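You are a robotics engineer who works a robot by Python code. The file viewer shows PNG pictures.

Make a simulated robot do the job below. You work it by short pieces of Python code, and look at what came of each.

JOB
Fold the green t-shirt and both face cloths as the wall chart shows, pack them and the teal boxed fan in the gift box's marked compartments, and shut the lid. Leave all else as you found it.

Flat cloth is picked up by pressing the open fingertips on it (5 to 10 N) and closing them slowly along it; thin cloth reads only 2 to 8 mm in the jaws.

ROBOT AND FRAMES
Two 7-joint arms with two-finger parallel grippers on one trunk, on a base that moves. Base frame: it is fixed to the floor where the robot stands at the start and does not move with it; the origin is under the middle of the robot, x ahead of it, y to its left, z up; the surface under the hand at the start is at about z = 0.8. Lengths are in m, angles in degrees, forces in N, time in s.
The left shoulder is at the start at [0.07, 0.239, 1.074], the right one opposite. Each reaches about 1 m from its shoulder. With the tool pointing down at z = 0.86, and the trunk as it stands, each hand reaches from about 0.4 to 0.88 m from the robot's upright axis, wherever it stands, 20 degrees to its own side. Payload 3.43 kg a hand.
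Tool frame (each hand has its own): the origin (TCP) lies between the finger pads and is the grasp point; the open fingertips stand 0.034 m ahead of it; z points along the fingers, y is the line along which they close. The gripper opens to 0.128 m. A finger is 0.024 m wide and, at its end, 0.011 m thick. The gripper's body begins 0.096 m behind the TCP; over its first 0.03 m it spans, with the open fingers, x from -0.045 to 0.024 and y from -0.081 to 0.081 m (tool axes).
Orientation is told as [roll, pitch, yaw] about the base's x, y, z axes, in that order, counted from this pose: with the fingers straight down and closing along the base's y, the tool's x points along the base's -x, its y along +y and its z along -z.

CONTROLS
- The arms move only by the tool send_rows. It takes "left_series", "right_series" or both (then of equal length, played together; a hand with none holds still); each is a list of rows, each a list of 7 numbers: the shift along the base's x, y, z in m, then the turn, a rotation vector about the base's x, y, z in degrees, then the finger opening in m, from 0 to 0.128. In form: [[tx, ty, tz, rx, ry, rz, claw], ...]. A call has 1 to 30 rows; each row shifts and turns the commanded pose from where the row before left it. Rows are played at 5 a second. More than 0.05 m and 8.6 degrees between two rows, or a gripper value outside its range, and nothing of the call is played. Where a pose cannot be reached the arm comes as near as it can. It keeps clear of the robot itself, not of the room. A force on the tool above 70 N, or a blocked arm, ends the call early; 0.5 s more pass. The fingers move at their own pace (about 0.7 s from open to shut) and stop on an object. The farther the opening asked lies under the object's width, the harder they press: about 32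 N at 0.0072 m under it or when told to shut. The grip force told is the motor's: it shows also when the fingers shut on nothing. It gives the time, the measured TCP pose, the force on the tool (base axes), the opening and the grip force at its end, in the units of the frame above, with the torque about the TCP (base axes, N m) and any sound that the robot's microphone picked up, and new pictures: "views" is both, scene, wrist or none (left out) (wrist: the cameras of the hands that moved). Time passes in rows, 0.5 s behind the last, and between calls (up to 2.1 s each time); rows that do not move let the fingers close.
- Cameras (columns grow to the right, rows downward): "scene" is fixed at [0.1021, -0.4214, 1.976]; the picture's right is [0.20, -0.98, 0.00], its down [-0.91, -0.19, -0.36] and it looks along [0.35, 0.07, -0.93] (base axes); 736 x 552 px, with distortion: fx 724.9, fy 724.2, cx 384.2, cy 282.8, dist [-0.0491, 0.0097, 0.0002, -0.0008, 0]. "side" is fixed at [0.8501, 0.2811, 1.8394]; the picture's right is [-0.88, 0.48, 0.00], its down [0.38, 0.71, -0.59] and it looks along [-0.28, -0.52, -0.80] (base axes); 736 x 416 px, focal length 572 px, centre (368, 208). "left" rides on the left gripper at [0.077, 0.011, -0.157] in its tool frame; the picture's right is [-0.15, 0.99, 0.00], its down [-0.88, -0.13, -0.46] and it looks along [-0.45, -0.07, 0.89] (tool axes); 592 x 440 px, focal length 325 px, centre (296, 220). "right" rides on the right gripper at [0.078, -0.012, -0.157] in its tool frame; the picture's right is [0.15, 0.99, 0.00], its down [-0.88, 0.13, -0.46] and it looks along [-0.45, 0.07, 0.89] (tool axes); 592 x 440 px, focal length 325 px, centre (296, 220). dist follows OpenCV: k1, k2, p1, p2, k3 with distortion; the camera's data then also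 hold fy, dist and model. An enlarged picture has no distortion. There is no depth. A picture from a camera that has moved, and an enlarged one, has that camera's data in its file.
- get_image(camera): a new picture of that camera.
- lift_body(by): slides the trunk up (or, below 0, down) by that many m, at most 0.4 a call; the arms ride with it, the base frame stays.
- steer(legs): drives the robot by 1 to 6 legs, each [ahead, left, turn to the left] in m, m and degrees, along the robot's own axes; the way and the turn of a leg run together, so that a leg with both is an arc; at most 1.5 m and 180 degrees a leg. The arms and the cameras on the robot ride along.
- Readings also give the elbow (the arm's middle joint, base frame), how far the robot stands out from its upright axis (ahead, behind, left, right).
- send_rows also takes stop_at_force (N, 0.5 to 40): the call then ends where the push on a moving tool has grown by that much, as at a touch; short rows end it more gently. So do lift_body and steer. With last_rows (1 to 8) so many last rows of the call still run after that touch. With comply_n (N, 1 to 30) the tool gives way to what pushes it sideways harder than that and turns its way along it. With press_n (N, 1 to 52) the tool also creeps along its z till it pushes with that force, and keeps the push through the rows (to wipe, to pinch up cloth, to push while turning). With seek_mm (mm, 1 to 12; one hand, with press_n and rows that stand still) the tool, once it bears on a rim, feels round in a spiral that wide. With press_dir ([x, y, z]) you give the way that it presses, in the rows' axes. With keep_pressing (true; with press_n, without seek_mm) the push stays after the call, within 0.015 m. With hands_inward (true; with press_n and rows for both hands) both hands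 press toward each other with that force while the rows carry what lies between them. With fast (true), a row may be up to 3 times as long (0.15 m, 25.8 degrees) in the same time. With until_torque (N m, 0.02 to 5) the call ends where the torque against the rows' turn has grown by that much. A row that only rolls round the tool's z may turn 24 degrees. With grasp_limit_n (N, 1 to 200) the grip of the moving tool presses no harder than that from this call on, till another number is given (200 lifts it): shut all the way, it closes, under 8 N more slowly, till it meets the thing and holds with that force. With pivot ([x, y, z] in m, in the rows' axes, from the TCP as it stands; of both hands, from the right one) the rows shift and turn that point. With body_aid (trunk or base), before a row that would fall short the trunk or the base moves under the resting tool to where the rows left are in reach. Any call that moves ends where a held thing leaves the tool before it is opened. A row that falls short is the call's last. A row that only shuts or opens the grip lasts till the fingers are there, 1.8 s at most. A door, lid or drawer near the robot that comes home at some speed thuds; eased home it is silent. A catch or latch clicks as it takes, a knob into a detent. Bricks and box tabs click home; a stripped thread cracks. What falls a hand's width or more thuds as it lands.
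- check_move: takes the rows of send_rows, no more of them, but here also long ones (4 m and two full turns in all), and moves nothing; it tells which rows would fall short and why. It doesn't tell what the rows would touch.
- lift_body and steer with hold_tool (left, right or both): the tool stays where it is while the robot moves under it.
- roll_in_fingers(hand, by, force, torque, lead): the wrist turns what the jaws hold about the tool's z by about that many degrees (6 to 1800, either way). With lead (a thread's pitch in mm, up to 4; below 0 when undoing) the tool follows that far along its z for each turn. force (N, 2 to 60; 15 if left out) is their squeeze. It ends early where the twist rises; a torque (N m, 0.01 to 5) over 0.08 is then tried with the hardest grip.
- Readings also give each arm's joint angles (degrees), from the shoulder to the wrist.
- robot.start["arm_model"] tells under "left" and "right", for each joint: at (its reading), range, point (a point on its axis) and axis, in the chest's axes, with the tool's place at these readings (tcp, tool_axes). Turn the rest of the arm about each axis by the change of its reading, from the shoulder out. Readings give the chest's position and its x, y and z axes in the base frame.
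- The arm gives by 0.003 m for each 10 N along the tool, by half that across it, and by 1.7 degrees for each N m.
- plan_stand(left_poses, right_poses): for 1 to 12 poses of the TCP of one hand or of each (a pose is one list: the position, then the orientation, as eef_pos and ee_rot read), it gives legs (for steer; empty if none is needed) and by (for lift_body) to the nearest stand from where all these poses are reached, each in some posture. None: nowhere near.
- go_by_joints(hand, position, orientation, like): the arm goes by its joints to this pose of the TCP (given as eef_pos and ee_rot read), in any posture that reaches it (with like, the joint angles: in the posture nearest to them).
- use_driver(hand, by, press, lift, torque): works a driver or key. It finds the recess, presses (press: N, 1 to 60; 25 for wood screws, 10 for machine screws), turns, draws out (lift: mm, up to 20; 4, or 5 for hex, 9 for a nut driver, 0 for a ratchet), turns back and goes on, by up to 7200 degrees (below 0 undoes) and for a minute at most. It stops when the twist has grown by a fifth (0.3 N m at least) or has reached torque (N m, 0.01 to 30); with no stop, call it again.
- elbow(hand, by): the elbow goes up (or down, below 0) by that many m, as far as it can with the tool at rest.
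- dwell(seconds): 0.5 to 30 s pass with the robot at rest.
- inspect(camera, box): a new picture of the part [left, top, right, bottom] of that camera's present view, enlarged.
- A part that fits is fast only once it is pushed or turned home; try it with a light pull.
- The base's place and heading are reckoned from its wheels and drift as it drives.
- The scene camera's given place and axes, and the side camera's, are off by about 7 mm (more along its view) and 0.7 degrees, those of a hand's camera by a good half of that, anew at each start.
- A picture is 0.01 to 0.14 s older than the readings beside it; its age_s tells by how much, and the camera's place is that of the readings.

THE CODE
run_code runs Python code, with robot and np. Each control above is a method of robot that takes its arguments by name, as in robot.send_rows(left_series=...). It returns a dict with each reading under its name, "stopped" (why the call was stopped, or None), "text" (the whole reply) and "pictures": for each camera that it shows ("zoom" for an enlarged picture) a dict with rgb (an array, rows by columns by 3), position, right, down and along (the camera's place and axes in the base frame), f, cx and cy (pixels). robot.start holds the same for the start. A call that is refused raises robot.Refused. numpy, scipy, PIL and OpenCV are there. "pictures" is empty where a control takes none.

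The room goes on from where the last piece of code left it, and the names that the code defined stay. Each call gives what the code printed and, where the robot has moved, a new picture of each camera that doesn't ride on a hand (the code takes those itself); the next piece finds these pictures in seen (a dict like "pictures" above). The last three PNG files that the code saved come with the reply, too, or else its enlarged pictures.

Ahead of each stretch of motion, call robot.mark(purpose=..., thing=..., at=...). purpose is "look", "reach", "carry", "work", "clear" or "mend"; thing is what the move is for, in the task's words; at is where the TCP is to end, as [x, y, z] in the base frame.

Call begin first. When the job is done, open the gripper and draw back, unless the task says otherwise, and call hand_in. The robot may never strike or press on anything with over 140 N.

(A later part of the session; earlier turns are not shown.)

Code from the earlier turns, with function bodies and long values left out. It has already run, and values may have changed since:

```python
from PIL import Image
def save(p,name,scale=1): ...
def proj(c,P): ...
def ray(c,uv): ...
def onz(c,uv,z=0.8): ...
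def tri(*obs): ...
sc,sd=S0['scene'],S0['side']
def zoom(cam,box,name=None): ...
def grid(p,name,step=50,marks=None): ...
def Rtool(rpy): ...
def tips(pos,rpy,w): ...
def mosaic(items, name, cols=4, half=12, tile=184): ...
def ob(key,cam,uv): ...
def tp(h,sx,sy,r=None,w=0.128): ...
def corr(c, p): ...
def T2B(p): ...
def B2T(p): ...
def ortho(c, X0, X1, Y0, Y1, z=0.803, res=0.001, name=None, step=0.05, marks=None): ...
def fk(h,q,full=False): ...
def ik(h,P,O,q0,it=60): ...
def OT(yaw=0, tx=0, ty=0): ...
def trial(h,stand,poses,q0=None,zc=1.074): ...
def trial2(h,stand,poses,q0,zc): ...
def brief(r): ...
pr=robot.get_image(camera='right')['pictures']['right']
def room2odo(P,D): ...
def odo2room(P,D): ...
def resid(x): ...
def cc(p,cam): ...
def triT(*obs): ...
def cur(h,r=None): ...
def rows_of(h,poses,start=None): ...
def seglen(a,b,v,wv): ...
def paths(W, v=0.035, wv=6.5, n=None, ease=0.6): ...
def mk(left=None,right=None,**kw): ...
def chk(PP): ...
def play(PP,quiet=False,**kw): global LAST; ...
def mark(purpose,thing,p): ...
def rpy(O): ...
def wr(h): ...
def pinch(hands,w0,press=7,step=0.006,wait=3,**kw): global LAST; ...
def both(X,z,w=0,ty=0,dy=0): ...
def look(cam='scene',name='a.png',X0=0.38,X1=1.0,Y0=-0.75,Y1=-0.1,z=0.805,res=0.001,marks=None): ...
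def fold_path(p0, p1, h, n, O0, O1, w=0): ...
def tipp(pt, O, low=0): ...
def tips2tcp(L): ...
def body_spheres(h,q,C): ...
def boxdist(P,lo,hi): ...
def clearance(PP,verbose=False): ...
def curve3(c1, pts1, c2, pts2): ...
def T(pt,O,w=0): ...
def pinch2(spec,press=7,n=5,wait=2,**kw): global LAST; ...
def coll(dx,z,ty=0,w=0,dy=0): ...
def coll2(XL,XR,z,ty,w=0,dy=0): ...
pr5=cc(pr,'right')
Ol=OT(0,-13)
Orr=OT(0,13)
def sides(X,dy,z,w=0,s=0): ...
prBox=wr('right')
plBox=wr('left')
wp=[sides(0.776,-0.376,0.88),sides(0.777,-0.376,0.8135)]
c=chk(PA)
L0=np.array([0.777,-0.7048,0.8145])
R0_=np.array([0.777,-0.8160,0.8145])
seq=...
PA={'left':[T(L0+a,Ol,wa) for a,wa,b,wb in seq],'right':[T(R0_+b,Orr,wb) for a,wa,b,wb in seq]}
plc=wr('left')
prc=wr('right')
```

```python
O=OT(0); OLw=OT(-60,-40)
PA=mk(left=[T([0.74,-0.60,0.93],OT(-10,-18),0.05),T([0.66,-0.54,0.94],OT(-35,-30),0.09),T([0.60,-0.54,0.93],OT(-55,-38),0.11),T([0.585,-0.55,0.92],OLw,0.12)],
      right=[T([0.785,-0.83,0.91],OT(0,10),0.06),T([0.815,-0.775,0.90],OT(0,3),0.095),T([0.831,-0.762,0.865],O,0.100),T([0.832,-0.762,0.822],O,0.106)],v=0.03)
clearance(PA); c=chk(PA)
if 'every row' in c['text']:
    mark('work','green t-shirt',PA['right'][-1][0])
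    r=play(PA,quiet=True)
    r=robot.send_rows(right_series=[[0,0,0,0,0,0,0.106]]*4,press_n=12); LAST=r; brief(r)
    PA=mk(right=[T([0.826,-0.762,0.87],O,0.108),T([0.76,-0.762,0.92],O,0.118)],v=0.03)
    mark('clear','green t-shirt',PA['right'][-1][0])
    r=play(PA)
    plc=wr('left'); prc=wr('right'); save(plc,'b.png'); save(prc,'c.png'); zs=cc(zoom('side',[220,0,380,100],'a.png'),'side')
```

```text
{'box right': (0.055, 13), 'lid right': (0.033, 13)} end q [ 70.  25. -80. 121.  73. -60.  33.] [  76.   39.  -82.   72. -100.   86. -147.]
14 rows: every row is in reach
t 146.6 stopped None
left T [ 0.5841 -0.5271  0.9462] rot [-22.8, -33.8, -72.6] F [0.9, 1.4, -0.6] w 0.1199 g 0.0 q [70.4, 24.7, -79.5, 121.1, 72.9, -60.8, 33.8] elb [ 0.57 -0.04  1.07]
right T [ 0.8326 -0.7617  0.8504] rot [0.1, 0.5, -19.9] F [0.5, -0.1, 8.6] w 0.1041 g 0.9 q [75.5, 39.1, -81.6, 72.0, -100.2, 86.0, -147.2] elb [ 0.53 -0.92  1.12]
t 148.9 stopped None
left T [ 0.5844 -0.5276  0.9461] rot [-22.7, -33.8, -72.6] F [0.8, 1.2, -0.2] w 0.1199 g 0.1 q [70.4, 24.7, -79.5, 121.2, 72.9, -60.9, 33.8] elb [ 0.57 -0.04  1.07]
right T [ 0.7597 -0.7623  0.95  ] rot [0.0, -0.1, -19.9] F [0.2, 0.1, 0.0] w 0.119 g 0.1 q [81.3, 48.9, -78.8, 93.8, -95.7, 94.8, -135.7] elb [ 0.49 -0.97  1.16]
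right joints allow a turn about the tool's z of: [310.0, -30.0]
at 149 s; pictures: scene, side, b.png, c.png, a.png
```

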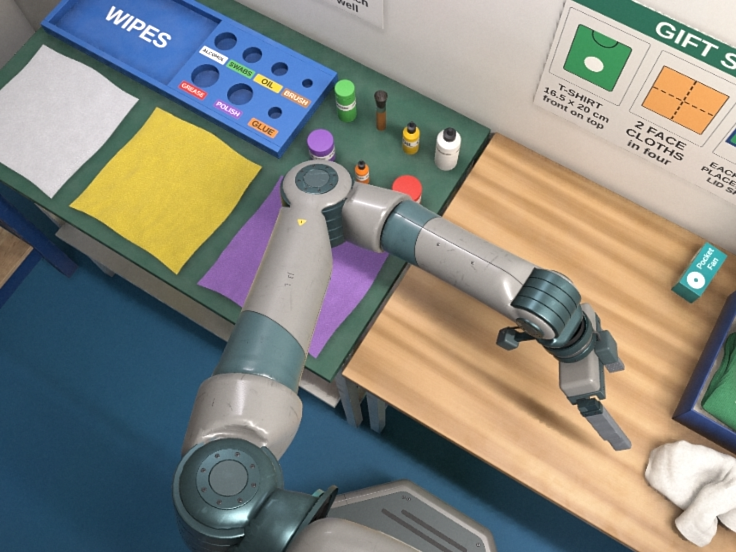

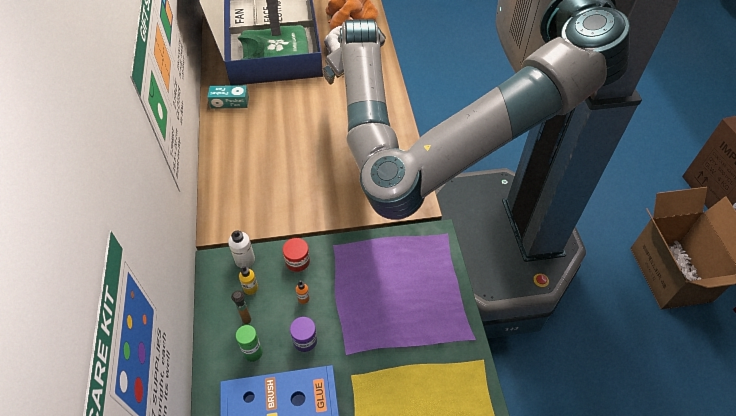

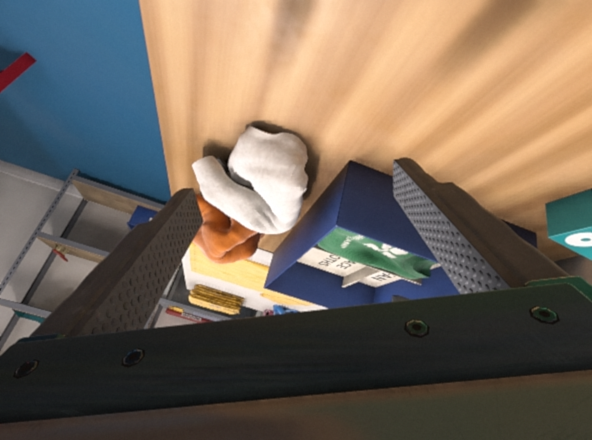

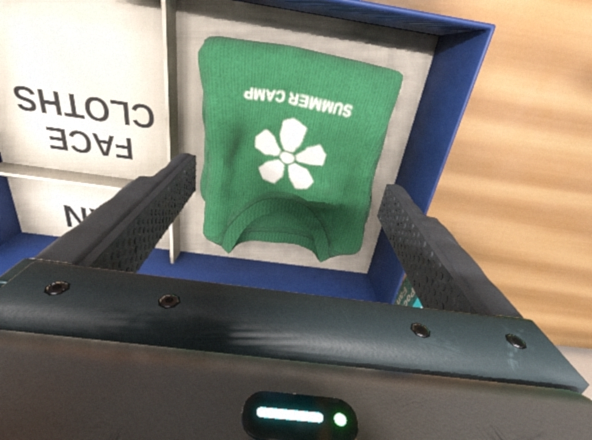

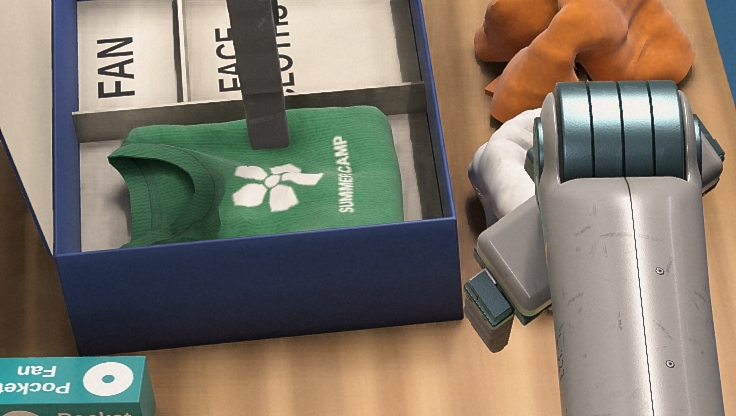

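```python
print('flower',triT((zs,(273,181)),(prc,(288,158))))
print('tipR',triT((zs,(108,157)),(prc,(228,254))))
print('tipL',triT((plc,(440,265)),(prc,(322,261))))
ortho(prc,0.62,0.93,-1.0,-0.62,z=0.825,res=0.0006,name='a.png')
PA=mk(right=[T([0.66,-0.775,0.925],OT(-10),0.118),T([0.565,-0.775,0.915],OT(-20),0.118)],v=0.035)
clearance(PA)
mark('reach','white face cloth',PA['right'][-1][0])
r=play(PA)
prW=wr('right'); save(prW,'c.png'); zlW=cc(zoom('left',[170,100,340,270],'b.png'),'left')
```

```text
flower (array([ 0.7637, -0.7649,  0.8363]), [0.0004, 0.0004])
tipR (array([ 0.8723, -0.811 ,  0.8328]), [0.0002, 0.0002])
tipL (array([ 0.8385, -0.7252,  0.8535]), [0.0129, 0.0129])
{} end q [ 70.  25. -80. 121.  73. -61.  34.] [ 77.  68. -78. 130. -94.  93. -98.]
t 150.8 stopped None
left T [ 0.5848 -0.5275  0.946 ] rot [-22.8, -33.8, -72.6] F [0.8, 0.7, -0.7] w 0.1199 g 0.0 q [70.4, 24.7, -79.4, 121.0, 73.1, -60.8, 33.7] elb [ 0.57 -0.04  1.07]
right T [ 0.5653 -0.775   0.9488] rot [0.1, 0.0, -39.5] F [0.3, -0.1, -0.5] w 0.119 g 0.0 q [78.0, 68.1, -78.3, 130.7, -93.3, 93.2, -98.0] elb [ 0.38 -1.06  1.17]
right joints allow a turn about the tool's z of: [270.0, -70.0]
at 151 s; pictures: scene, side, a.png, c.png, b.png
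```

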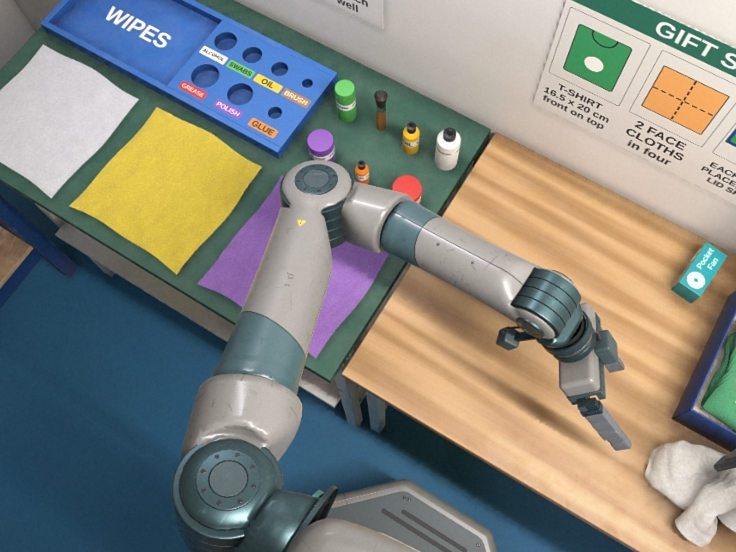

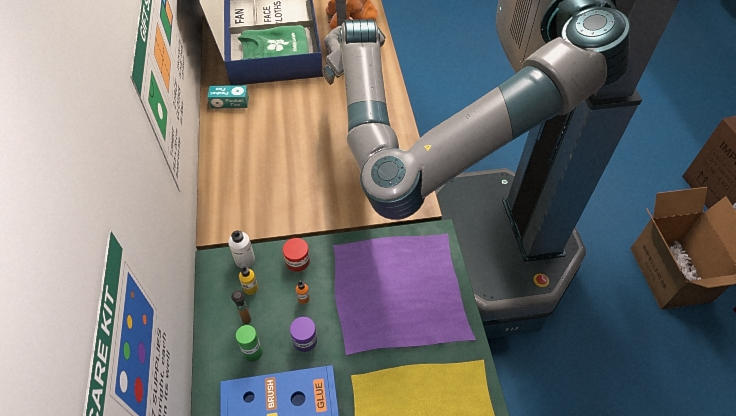

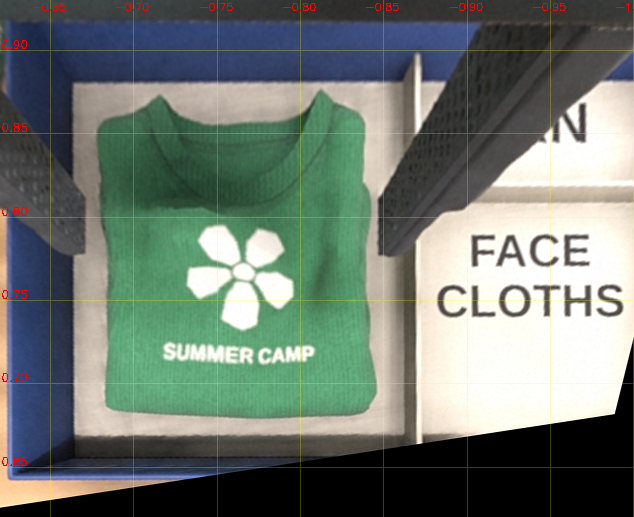

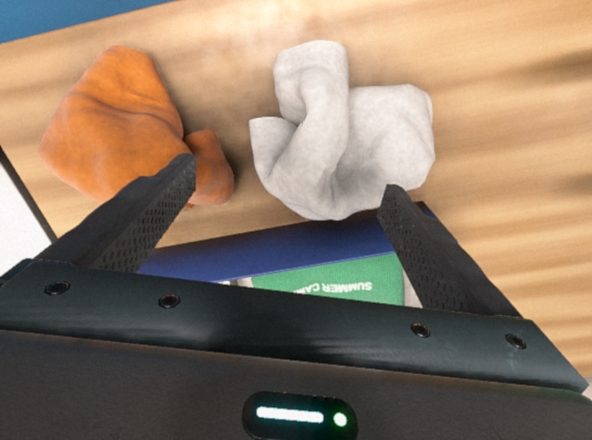

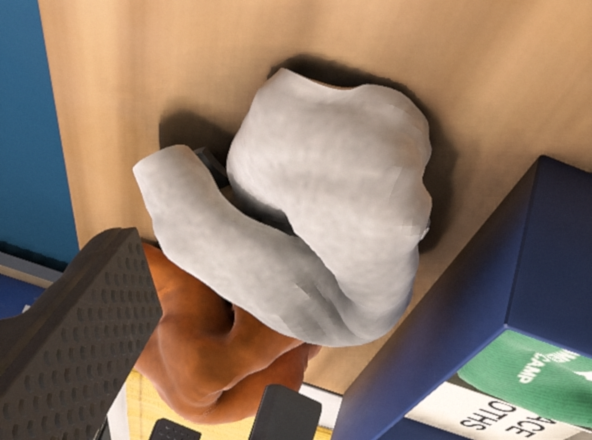

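```python
zrW=cc(zoom('right',[220,25,450,235],'a.png'),'right')
zrO=cc(zoom('right',[20,25,250,235],'b.png'),'right')
zcW=cc(zoom('scene',[613,430,736,552],'c.png'),'scene')
print('C1',triT((prW,(249,120)),(zcW,(648,460))))
```

```text
C1 (array([ 0.5345, -0.8057,  0.819 ]), [0.0011, 0.0011])
at 151 s; pictures: a.png, b.png, c.png
```

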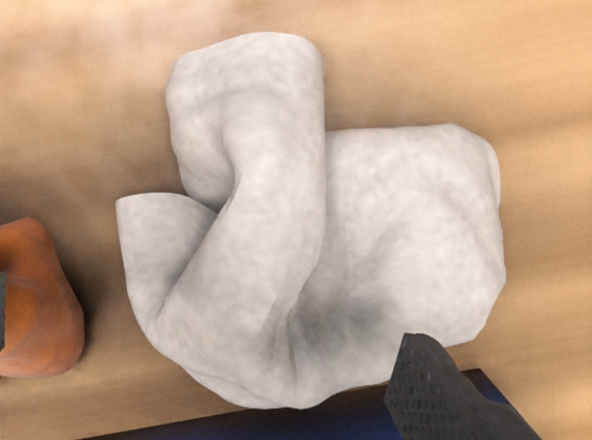

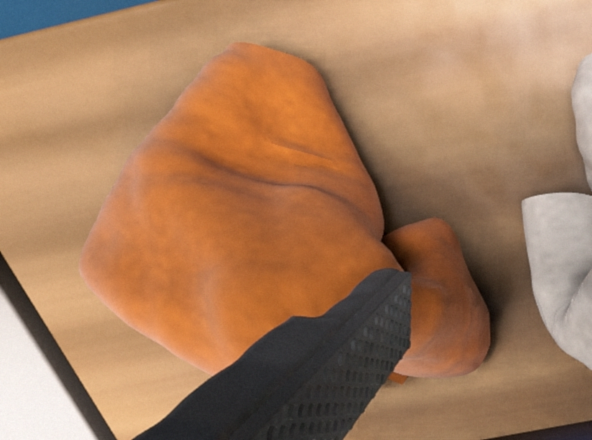

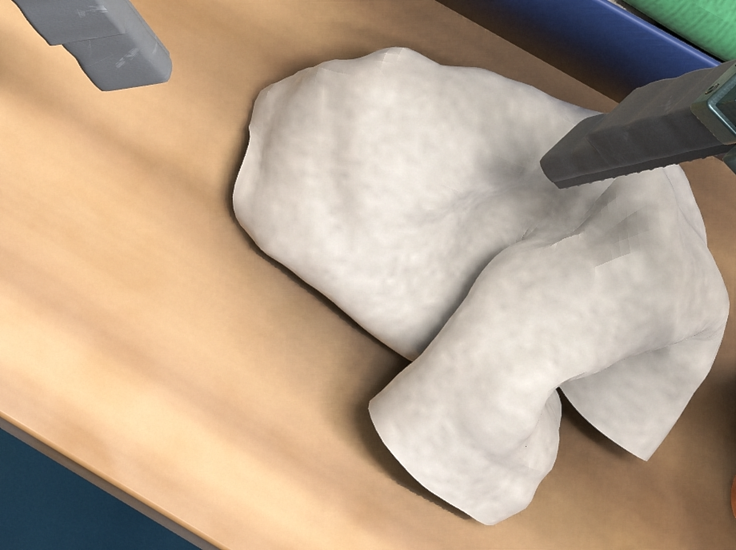

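```python
print('C1 3 views',triT((zrW,(116,200)),(zcW,(648,460)),(pr5,(367.5,180))))
print('C1 r/sc',triT((zrW,(116,200)),(zcW,(648,460))),' r/r5',triT((zrW,(116,200)),(pr5,(367.5,180))))
print('edge A'); curve3(zrW,[(130,194),(150,193),(190,196),(215,208)],zcW,[(648,460),(610,440),(580,415),(562,390),(555,380)])
print('edge B'); curve3(zrW,[(119,225),(122,250),(132,295),(150,340)],zcW,[(648,460),(675,420),(700,378),(722,340),(729,305)])
print('lobe2 a',triT((zrW,(178,58)),(zcW,(488,523))),'b',triT((zlW,(133,163)),(zcW,(370,402))))
print('left lobe',triT((zlW,(280,68)),(zcW,(235,205))), triT((zrW,(497,160)),(zcW,(235,205))))
Image.fromarray(pr['rgb']).crop((235,95,485,270)).resize((1000,700),Image.LANCZOS).save('a.png')
Image.fromarray(sd['rgb']).crop((315,0,395,80)).resize((800,800),Image.LANCZOS).save('b.png')
```

```text
C1 3 views (array([ 0.5369, -0.8081,  0.8116]), [0.002, 0.0005, 0.0015])
C1 r/sc (array([ 0.5348, -0.8059,  0.8182]), [0.0009, 0.0009])  r/r5 (array([ 0.5366, -0.8081,  0.8115]), [0.0017, 0.0017])
edge A
(130, 194) [ 0.5295 -0.7966  0.8417] [0.0001, 0.0001]
(150, 193) [ 0.5324 -0.7907  0.8287] [0.0, 0.0]
(190, 196) [ 0.5376 -0.7757  0.8222] [0.0, 0.0]
(215, 208) [ 0.5436 -0.7669  0.8213] [0.0009, 0.0009]
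edge B
(119, 225) [ 0.5448 -0.8082  0.8149] [0.0, 0.0]
(122, 250) [ 0.555  -0.8094  0.8165] [0.0, 0.0]
(132, 295) [ 0.5729 -0.8086  0.8248] [0.0, 0.0]
(150, 340) [ 0.5907 -0.8041  0.8353] [0.0, 0.0]
lobe2 a (array([ 0.4885, -0.7697,  0.8111]), [0.0009, 0.0009]) b (array([ 0.4946, -0.7077,  0.8421]), [0.0031, 0.0031])
left lobe (array([ 0.5398, -0.6502,  0.8104]), [0.0015, 0.0015]) (array([ 0.5451, -0.65  ,  0.8127]), [0.0043, 0.0043])
at 151 s; pictures: a.png, b.png
```

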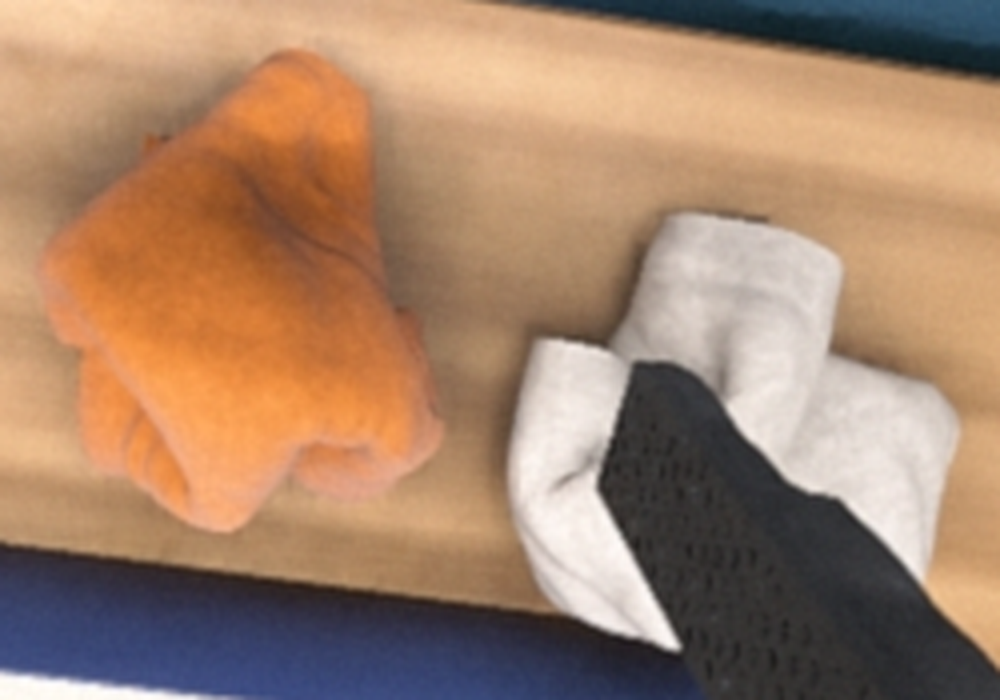

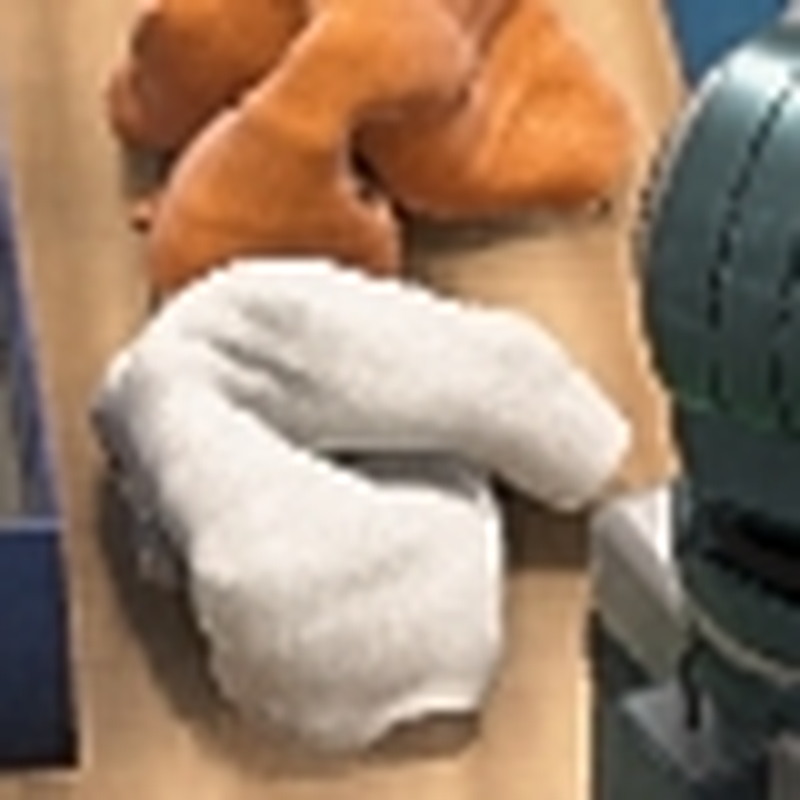

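```python
print('axis'); curve3(zrW,[(275,60),(278,130),(280,200),(262,260),(235,310)],zlW,[(160,150),(165,165),(195,225),(260,270),(340,310),(380,315)])
print('axis sc'); curve3(zrW,[(275,60),(278,130),(280,200),(262,260),(235,310)],zcW,[(410,470),(440,420),(490,345),(560,290),(640,260),(690,240)])
ortho(zrW,0.46,0.66,-0.84,-0.62,z=0.845,res=0.0004,step=0.02,name='a.png')
```

```text
axis
(275, 60) [ 0.4956 -0.7338  0.8163] [0.0, 0.0]
(278, 130) [ 0.518  -0.7381  0.8397] [0.0, 0.0]
(280, 200) [ 0.5412 -0.7416  0.8482] [0.0, 0.0]
(262, 260) [ 0.562  -0.7518  0.8491] [0.0001, 0.0001]
(235, 310) [ 0.5808 -0.7657  0.8457] [0.0001, 0.0001]
axis sc
(275, 60) [ 0.4954 -0.7348  0.8279] [0.0001, 0.0001]
(278, 130) [ 0.519  -0.7374  0.8294] [0.0001, 0.0001]
(280, 200) [ 0.5434 -0.7409  0.8362] [0.0001, 0.0001]
(262, 260) [ 0.5659 -0.7515  0.8348] [0.0001, 0.0001]
(235, 310) [ 0.5844 -0.766   0.8356] [0.0, 0.0]
at 151 s; pictures: a.png
```

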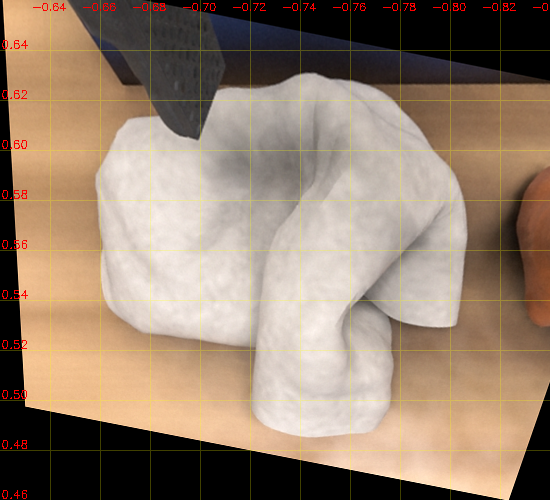

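```python
O=OT(-20); OLa=OT(-90,-60)
PA=mk(right=[T([0.557,-0.751,0.875],O,0.068),T([0.556,-0.749,0.836],O,0.066)],left=[T([0.595,-0.43,0.95],OT(-80,-52),0.10),T([0.60,-0.36,0.96],OLa,0.09)],v=0.03)
cl=[T([0.556,-0.749,0.836],O,w) for w in(0.05,0.035,0.02,0.0)]
PA['right']+=cl; PA['left']+=[PA['left'][-1]]*4
clearance(PA)
mark('reach','white face cloth',cl[-1][0])
r=play(PA,grasp_limit_n=12)
if r['right_width']>0.0015:
    PA=mk(right=[T([0.558,-0.74,0.93],O),T([0.59,-0.66,1.08],OT(-40)),T([0.61,-0.56,1.14],OT(-60))],v=0.028)
    clearance(PA)
    mark('carry','white face cloth',PA['right'][-1][0])
    r=play(PA)
    save(wr('left'),'a.png'); save(wr('right'),'b.png')
```

```text
{} end q [ 58.  58. -68. 123. 110. -44. -44.] [  70.   64.  -83.  130. -104.   87.  -94.]
t 160.3 stopped None
left T [ 0.5996 -0.3313  0.9763] rot [-0.2, -60.0, -109.9] F [0.7, 0.6, -0.6] w 0.09 g 0.1 q [57.6, 57.4, -67.1, 122.9, 109.9, -44.6, -43.7] elb [0.41 0.15 1.08]
right T [ 0.5554 -0.7491  0.8702] rot [-0.2, 0.0, -39.8] F [0.1, -0.3, -0.2] w 0.0062 g 12.9 q [68.9, 64.5, -82.2, 131.2, -104.4, 87.6, -93.4] elb [ 0.39 -1.04  1.13]
left joints allow a turn about the tool's z of: [130.0, -260.0]
right joints allow a turn about the tool's z of: [270.0, -80.0]
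{} end q [ 58.  57. -67. 123. 110. -45. -44.] [103.  33. -74. 113. -69. 107. -35.]
t 163.8 stopped None
left T [ 0.5994 -0.3304  0.9763] rot [-0.2, -60.0, -109.9] F [0.6, 0.5, -1.0] w 0.09 g 0.1 q [57.6, 57.4, -67.0, 123.1, 109.9, -44.6, -43.6] elb [0.41 0.15 1.08]
right T [ 0.6101 -0.5599  1.1734] rot [0.3, 0.2, -79.9] F [0.2, 0.0, -0.9] w 0.0059 g 12.7 q [109.0, 34.1, -80.1, 113.8, -67.2, 101.4, -36.3] elb [ 0.54 -0.88  1.33]
right joints allow a turn about the tool's z of: [240.0, -140.0]
at 164 s; pictures: scene, side, a.png, b.png
```

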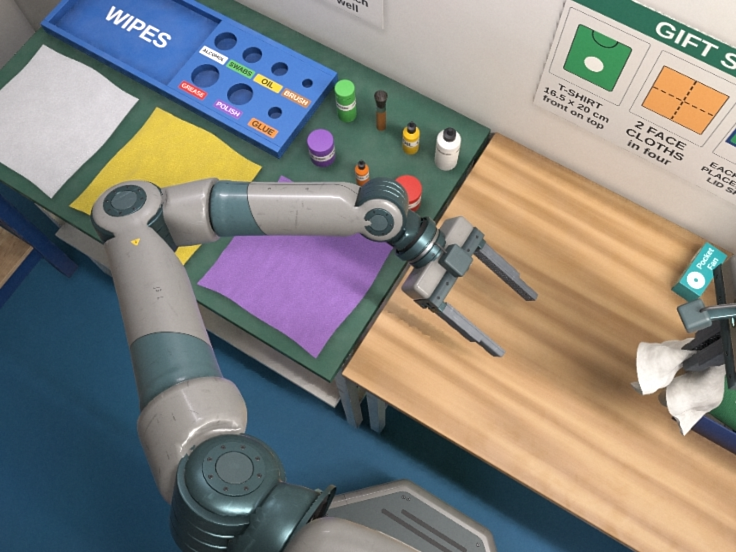

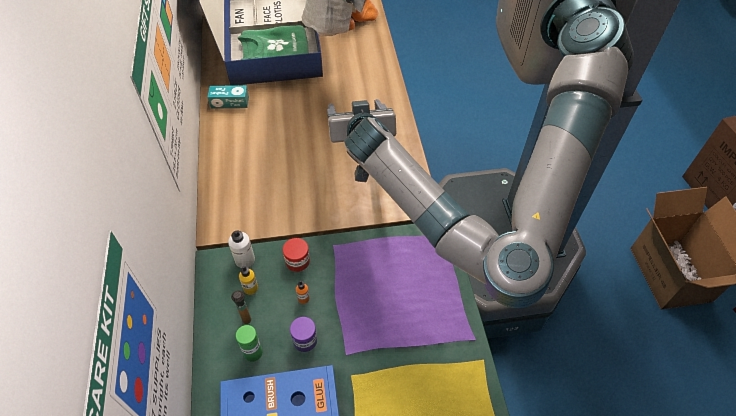

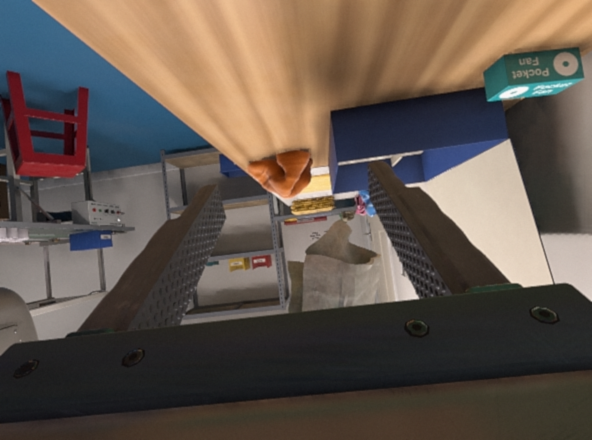

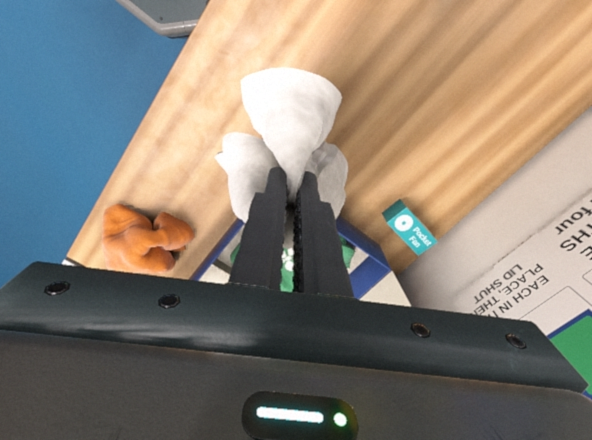

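```python
robot.dwell(seconds=1.0) if False else None
zl=cc(zoom('left',[265,205,415,317],'a.png'),'left')
zc=cc(zoom('scene',[613,325,736,447],'b.png'),'scene')
zs=cc(zoom('side',[275,0,398,70],'c.png'),'side')
```

```text
at 168 s; pictures: a.png, b.png, c.png
```

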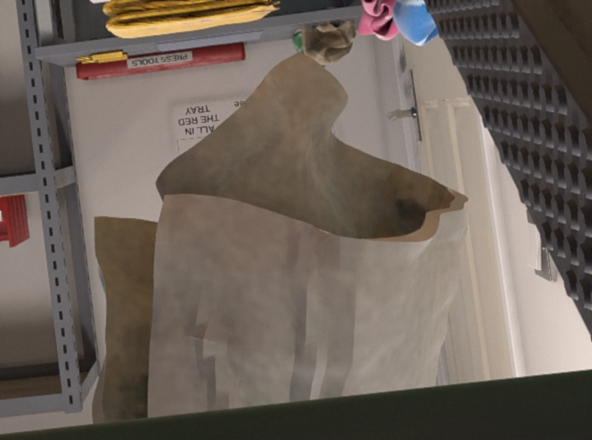

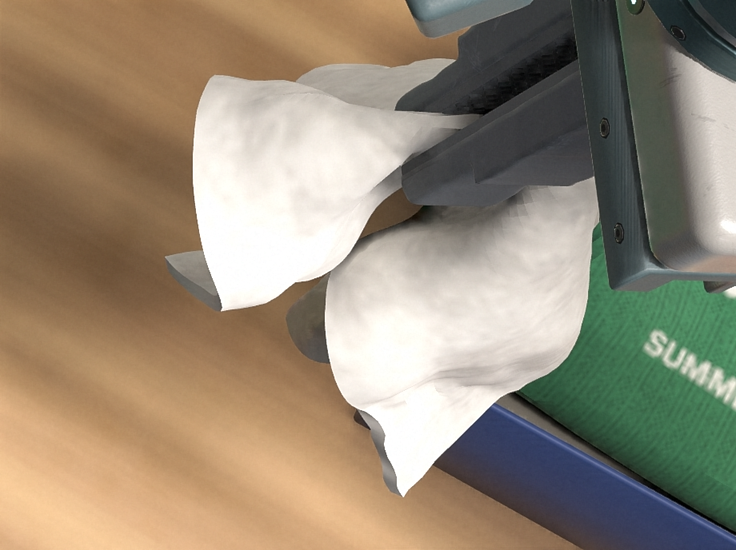

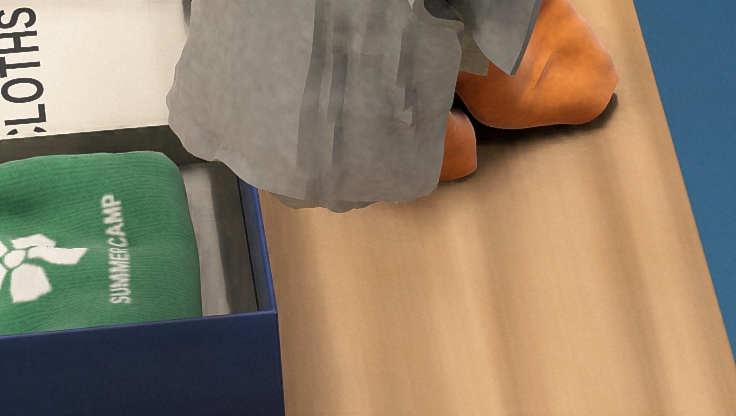

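```python
prc=wr('right'); zr=cc(zoom('right',[190,55,380,230],'a.png'),'right')
def match(c1,p1,c2,p2,tol=0.004):
    for a in p1:
        for b in p2:
            p,e=tri((c1,a),(c2,b))
            if e[0]<tol: print(a,b,np.round(B2T(p),3),e[0])
pl_=[(300,55),(96,218),(466,200),(156,185),(163,196),(346,100)]
pc_=[(166,257),(403,497),(287,325),(355,417),(222,310),(213,76)]
ps_=[(514,73),(487,72),(170,110),(440,185),(340,212)]
print('L-sc'); match(zl,pl_,zc,pc_); print('L-sd'); match(zl,pl_,zs,ps_); print('sc-sd'); match(zc,pc_,zs,ps_)
```

```text
L-sc
(96, 218) (403, 497) [ 0.562 -0.62   1.016] 0.0012
(156, 185) (166, 257) [ 0.593 -0.532  1.004] 0.0015
(156, 185) (287, 325) [ 0.591 -0.571  1.006] 0.0023
(156, 185) (222, 310) [ 0.589 -0.553  1.004] 0.0009
(163, 196) (166, 257) [ 0.593 -0.531  1.007] 0.0001
(163, 196) (287, 325) [ 0.592 -0.571  1.009] 0.0008
(163, 196) (222, 310) [ 0.59  -0.553  1.007] 0.0024
L-sd
(96, 218) (487, 72) [ 0.561 -0.619  1.016] 0.0022
(466, 200) (170, 110) [ 0.689 -0.6    1.024] 0.0015
(156, 185) (440, 185) [ 0.587 -0.564  1.005] 0.0022
(163, 196) (440, 185) [ 0.589 -0.559  1.008] 0.0029
sc-sd
(166, 257) (514, 73) [ 0.563 -0.517  1.087] 0.0013
(166, 257) (487, 72) [ 0.568 -0.519  1.084] 0.0033
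(166, 257) (440, 185) [ 0.587 -0.528  1.03 ] 0.0023
(403, 497) (487, 72) [ 0.56  -0.619  1.017] 0.001
(403, 497) (440, 185) [ 0.58  -0.635  0.953] 0.0024
(287, 325) (487, 72) [ 0.57  -0.558  1.061] 0.0038
(355, 417) (487, 72) [ 0.565 -0.591  1.037] 0.003
(222, 310) (514, 73) [ 0.561 -0.539  1.073] 0.0026
(222, 310) (487, 72) [ 0.567 -0.541  1.069] 0.002
(222, 310) (440, 185) [ 0.586 -0.552  1.014] 0.0009
at 168 s; pictures: a.png
```

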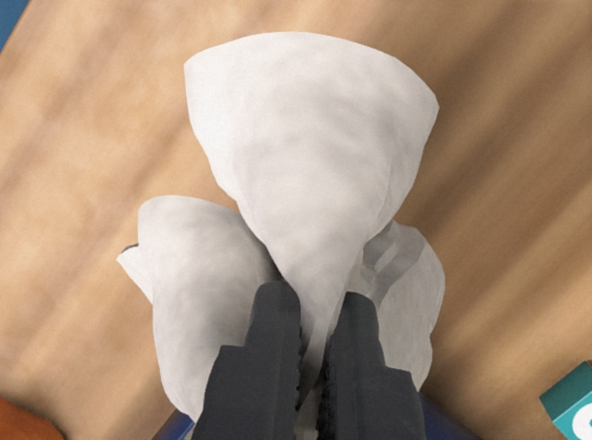

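```python
OLb=OT(-90,-78)
PA=mk(left=[T([0.58,-0.39,1.04],OT(-90,-70),0.07),T([0.563,-0.455,1.092],OLb,0.06)],v=0.03)
clearance(PA,True); c=chk(PA)
if 'every row' in c['text']:
    mark('reach','white face cloth',T([0.563,-0.535,1.09],OLb)[0])
    r=play(PA)
    plc=wr('left'); save(plc,'a.png')
    zc=cc(zoom('scene',[590,300,736,447],'b.png'),'scene')
    zs=cc(zoom('side',[290,0,413,70],'c.png'),'side')
```

```text
0 [ 58.  58. -66. 124. 111. -44. -43.] [109.  34. -80. 114. -67. 101. -36.] 0.238
1 [ 58.  58. -65. 125. 113. -42. -43.] [109.  34. -80. 114. -67. 101. -36.] 0.217
2 [ 58.  58. -63. 127. 115. -40. -41.] [109.  34. -80. 114. -67. 101. -36.] 0.193
3 [ 58.  57. -62. 129. 115. -37. -39.] [109.  34. -80. 114. -67. 101. -36.] 0.169
4 [ 60.  54. -63. 130. 113. -34. -35.] [109.  34. -80. 114. -67. 101. -36.] 0.143
5 [ 61.  52. -64. 132. 109. -31. -31.] [109.  34. -80. 114. -67. 101. -36.] 0.118
6 [ 62.  50. -65. 132. 107. -29. -28.] [109.  34. -80. 114. -67. 101. -36.] 0.105
{} end q [ 62.  50. -65. 132. 107. -29. -28.] [109.  34. -80. 114. -67. 101. -36.]
7 rows: every row is in reach
t 169.8 stopped None
left T [ 0.5629 -0.4216  1.0996] rot [0.7, -77.9, -110.2] F [1.4, 1.0, -1.0] w 0.0598 g 0.1 q [61.7, 50.6, -64.5, 132.8, 105.7, -29.1, -27.0] elb [0.45 0.12 1.08]
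right T [ 0.6099 -0.5599  1.1733] rot [0.3, 0.2, -79.8] F [0.2, 0.4, -0.9] w 0.0059 g 13.4 q [109.0, 34.1, -80.1, 113.9, -67.2, 101.3, -36.2] elb [ 0.54 -0.88  1.33]
left joints allow a turn about the tool's z of: [150.0, -250.0]
at 170 s; pictures: scene, side, a.png, b.png, c.png
```

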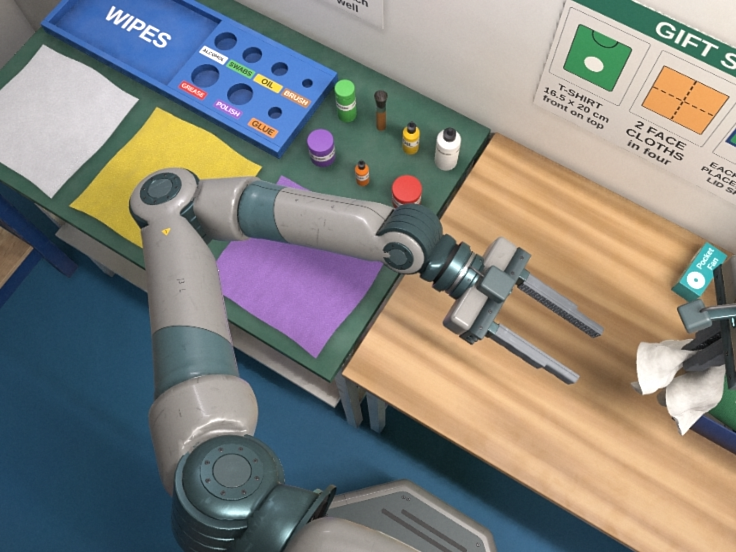

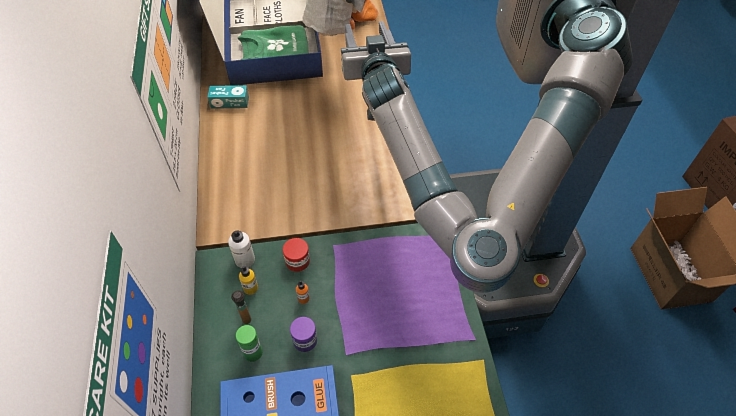

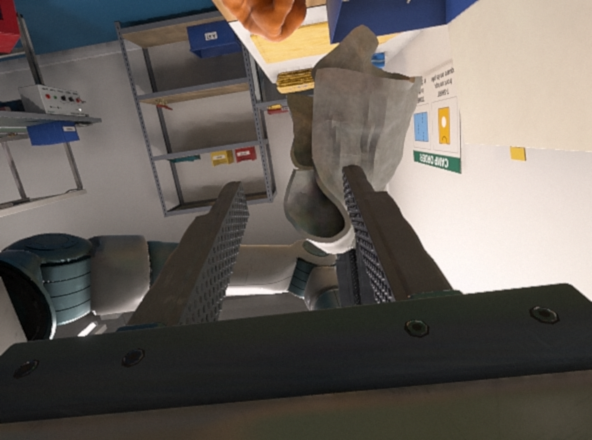

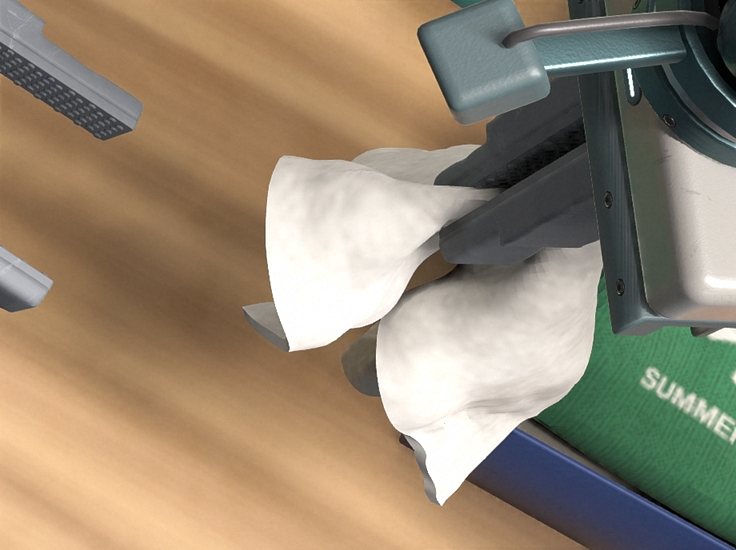

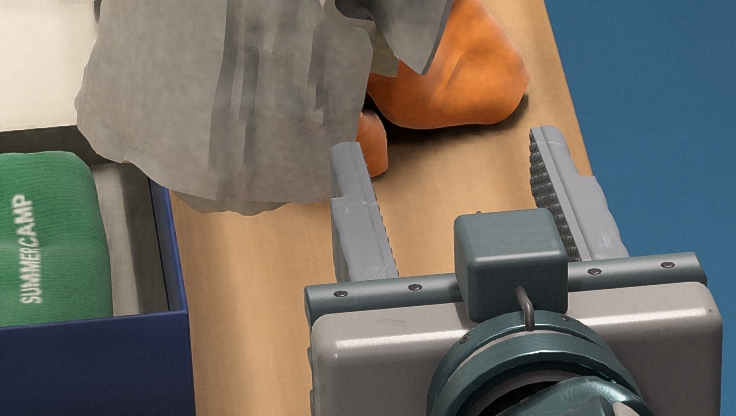

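```python
Bp=np.array([0.563,-0.517,1.087]); Ap=np.array([0.561,-0.619,1.016])
zl=cc(zoom('left',[250,140,400,272]),'left'); grid(zl,'a.png',marks=proj(zl,T2B([Bp,Ap])))
zl2=cc(zoom('left',[260,15,440,180]),'left'); grid(zl2,'b.png',marks=proj(zl2,T2B([Bp,Ap,[0.689,-0.6,1.024]])))
```

```text
at 170 s; pictures: a.png, b.png
```

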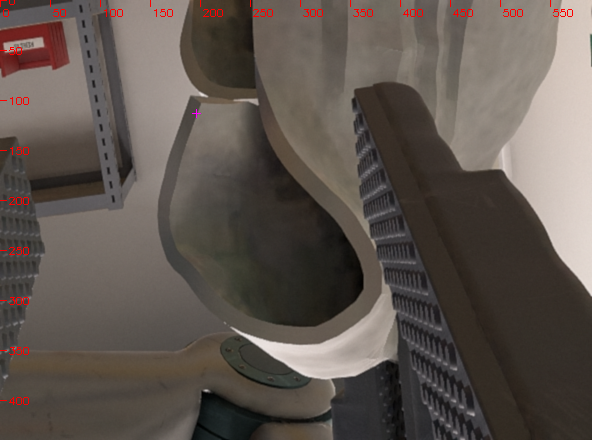

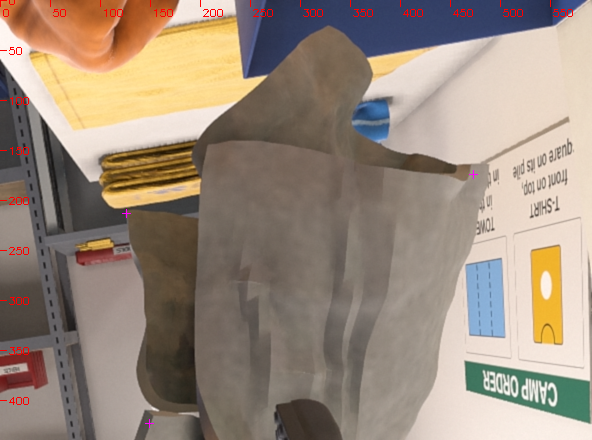

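```python
print('B',triT((zl,(193,98)),(zc,(243,306)),(zs,(423,74))))
print('rim'); curve3(zl,[(180,140),(166,200),(166,245),(195,290),(235,327),(300,335),(365,295)],zc,[(243,306),(252,325),(290,350),(275,300),(266,240),(270,190),(283,157)])
print('edge2'); curve3(zl,[(215,101),(235,102),(255,103)],zs,[(423,74),(400,57),(380,32),(372,20)])
print('D',triT((zl2,(207,143)),(zs,(335,195))))
```

```text
B (array([ 0.5631, -0.5178,  1.0846]), [0.0011, 0.0016, 0.0013])
rim
(180, 140) [ 0.558  -0.5204  1.0935] [0.0, 0.0]
(166, 200) [ 0.5524 -0.5185  1.1074] [0.0, 0.0]
(166, 245) [ 0.5511 -0.5138  1.1175] [0.0, 0.0]
(195, 290) [ 0.5562 -0.5167  1.1307] [0.0, 0.0]
(235, 327) [ 0.5651 -0.5075  1.1387] [0.0, 0.0]
(300, 335) [ 0.5803 -0.5003  1.1404] [0.0, 0.0]
(365, 295) [ 0.5965 -0.4996  1.1325] [0.0, 0.0]
edge2
(215, 101) [ 0.5676 -0.5257  1.0859] [0.0, 0.0]
(235, 102) [ 0.5723 -0.5344  1.0878] [0.0, 0.0]
(255, 103) [ 0.5772 -0.5458  1.0901] [0.0002, 0.0002]
D (array([ 0.5923, -0.5571,  1.0062]), [0.0001, 0.0001])
at 170 s; pictures: none, as the robot has not moved
```

```python
def frame(a,c):
    a=np.array(a,float); a/=np.linalg.norm(a); c=np.array(c,float); c-=a*(c@a); c/=np.linalg.norm(c)
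    return np.stack([np.cross(c,a),c,a],1)
a_=np.array([0.30,-0.94,-0.17]); OB=frame(a_,[0.93,0.28,0.2]); print(OB, OLb)
wallp=np.array([0.5622,-0.5272,1.099]); fin=wallp+0.011*OB[:,2]-0.010*OB[:,1]
PA=mk(left=[T(fin-0.045*OB[:,2],OB,0.038),T(fin,OB,0.038)],v=0.016)
clearance(PA); c=chk(PA)
if 'every row' in c['text']:
    r=play(PA)
    zl=cc(zoom('left',[196,100,396,270],'a.png'),'left')
    zc=cc(zoom('scene',[590,320,713,412],'b.png'),'scene')
    zs=cc(zoom('side',[300,0,423,70],'c.png'),'side')
```

```text
[[ 0.1414  0.9435  0.2996]
 [ 0.2197  0.2652 -0.9388]
 [-0.9653  0.1986 -0.1698]] [[-0.      1.      0.    ]
 [ 0.2079  0.     -0.9781]
 [-0.9781 -0.     -0.2079]]
{'-ikerr left': (-0.035, 4), 'arms': (0.047, 7)} end q [ 53.  33. -61. 142.  38. -45.  22.] [109.  34. -80. 114. -67. 101. -36.]
8 rows: left hand would fall short: row 4 (row 4: joint 4 at its end (1 is at the shoulder); short by 0.014 m and 5.0 degrees; another posture of the arm reaches the last pose; with body_aid the robot looks for a place from which the rows are in reach)
at 170 s; pictures: scene, side
```

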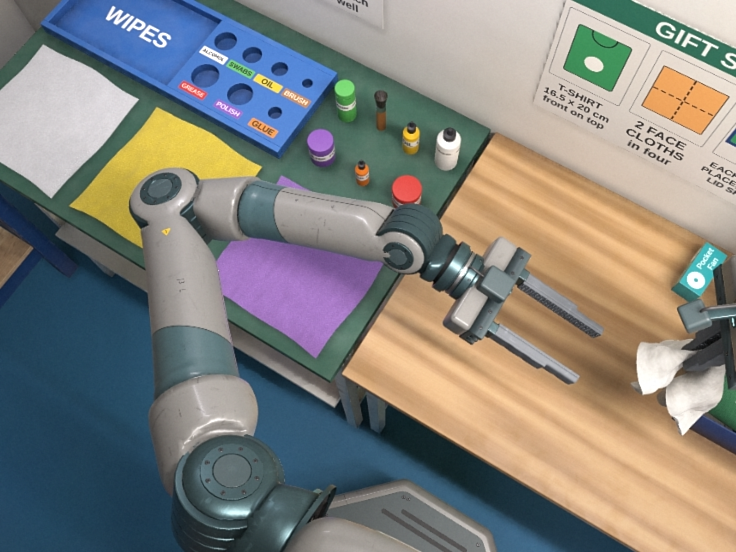

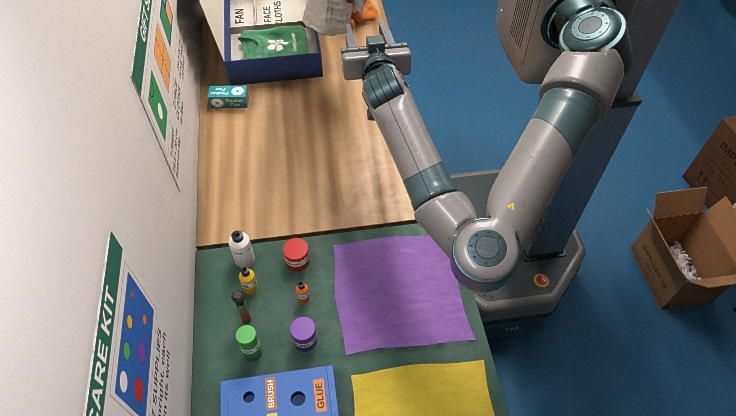

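```python
a_=np.array([0.17,-0.96,-0.22]); OB=frame(a_,[0.95,0.17,0.15])
fin=wallp+0.011*OB[:,2]-0.0085*OB[:,1]
PA=mk(left=[T(fin-0.04*OB[:,2],OB,0.038),T(fin,OB,0.038)],v=0.016)
clearance(PA); c=chk(PA)
if 'every row' in c['text']:
    r=play(PA)
    zl=cc(zoom('left',[196,100,396,270],'a.png'),'left')
    zc=cc(zoom('scene',[590,320,713,412],'b.png'),'scene')
    zs=cc(zoom('side',[300,0,423,70],'c.png'),'side')
```

```text
{'arms': (0.051, 6)} end q [ 61.  36. -66. 139.  52. -37.  17.] [109.  34. -80. 114. -67. 101. -36.]
7 rows: every row is in reach
t 171.7 stopped None
left T [ 0.5503 -0.5064  1.1031] rot [33.6, -74.7, -134.5] F [1.0, 1.0, -0.8] w 0.0378 g 0.1 q [61.3, 36.3, -65.8, 139.8, 52.5, -37.4, 16.7] elb [0.51 0.04 1.04]
right T [ 0.61   -0.5605  1.1733] rot [0.3, 0.3, -79.8] F [0.2, 0.2, -0.8] w 0.0059 g 12.9 q [109.0, 34.1, -80.1, 113.9, -67.1, 101.4, -36.2] elb [ 0.54 -0.88  1.33]
left joints allow a turn about the tool's z of: [320.0, -190.0]
at 172 s; pictures: scene, side, a.png, b.png, c.png
```

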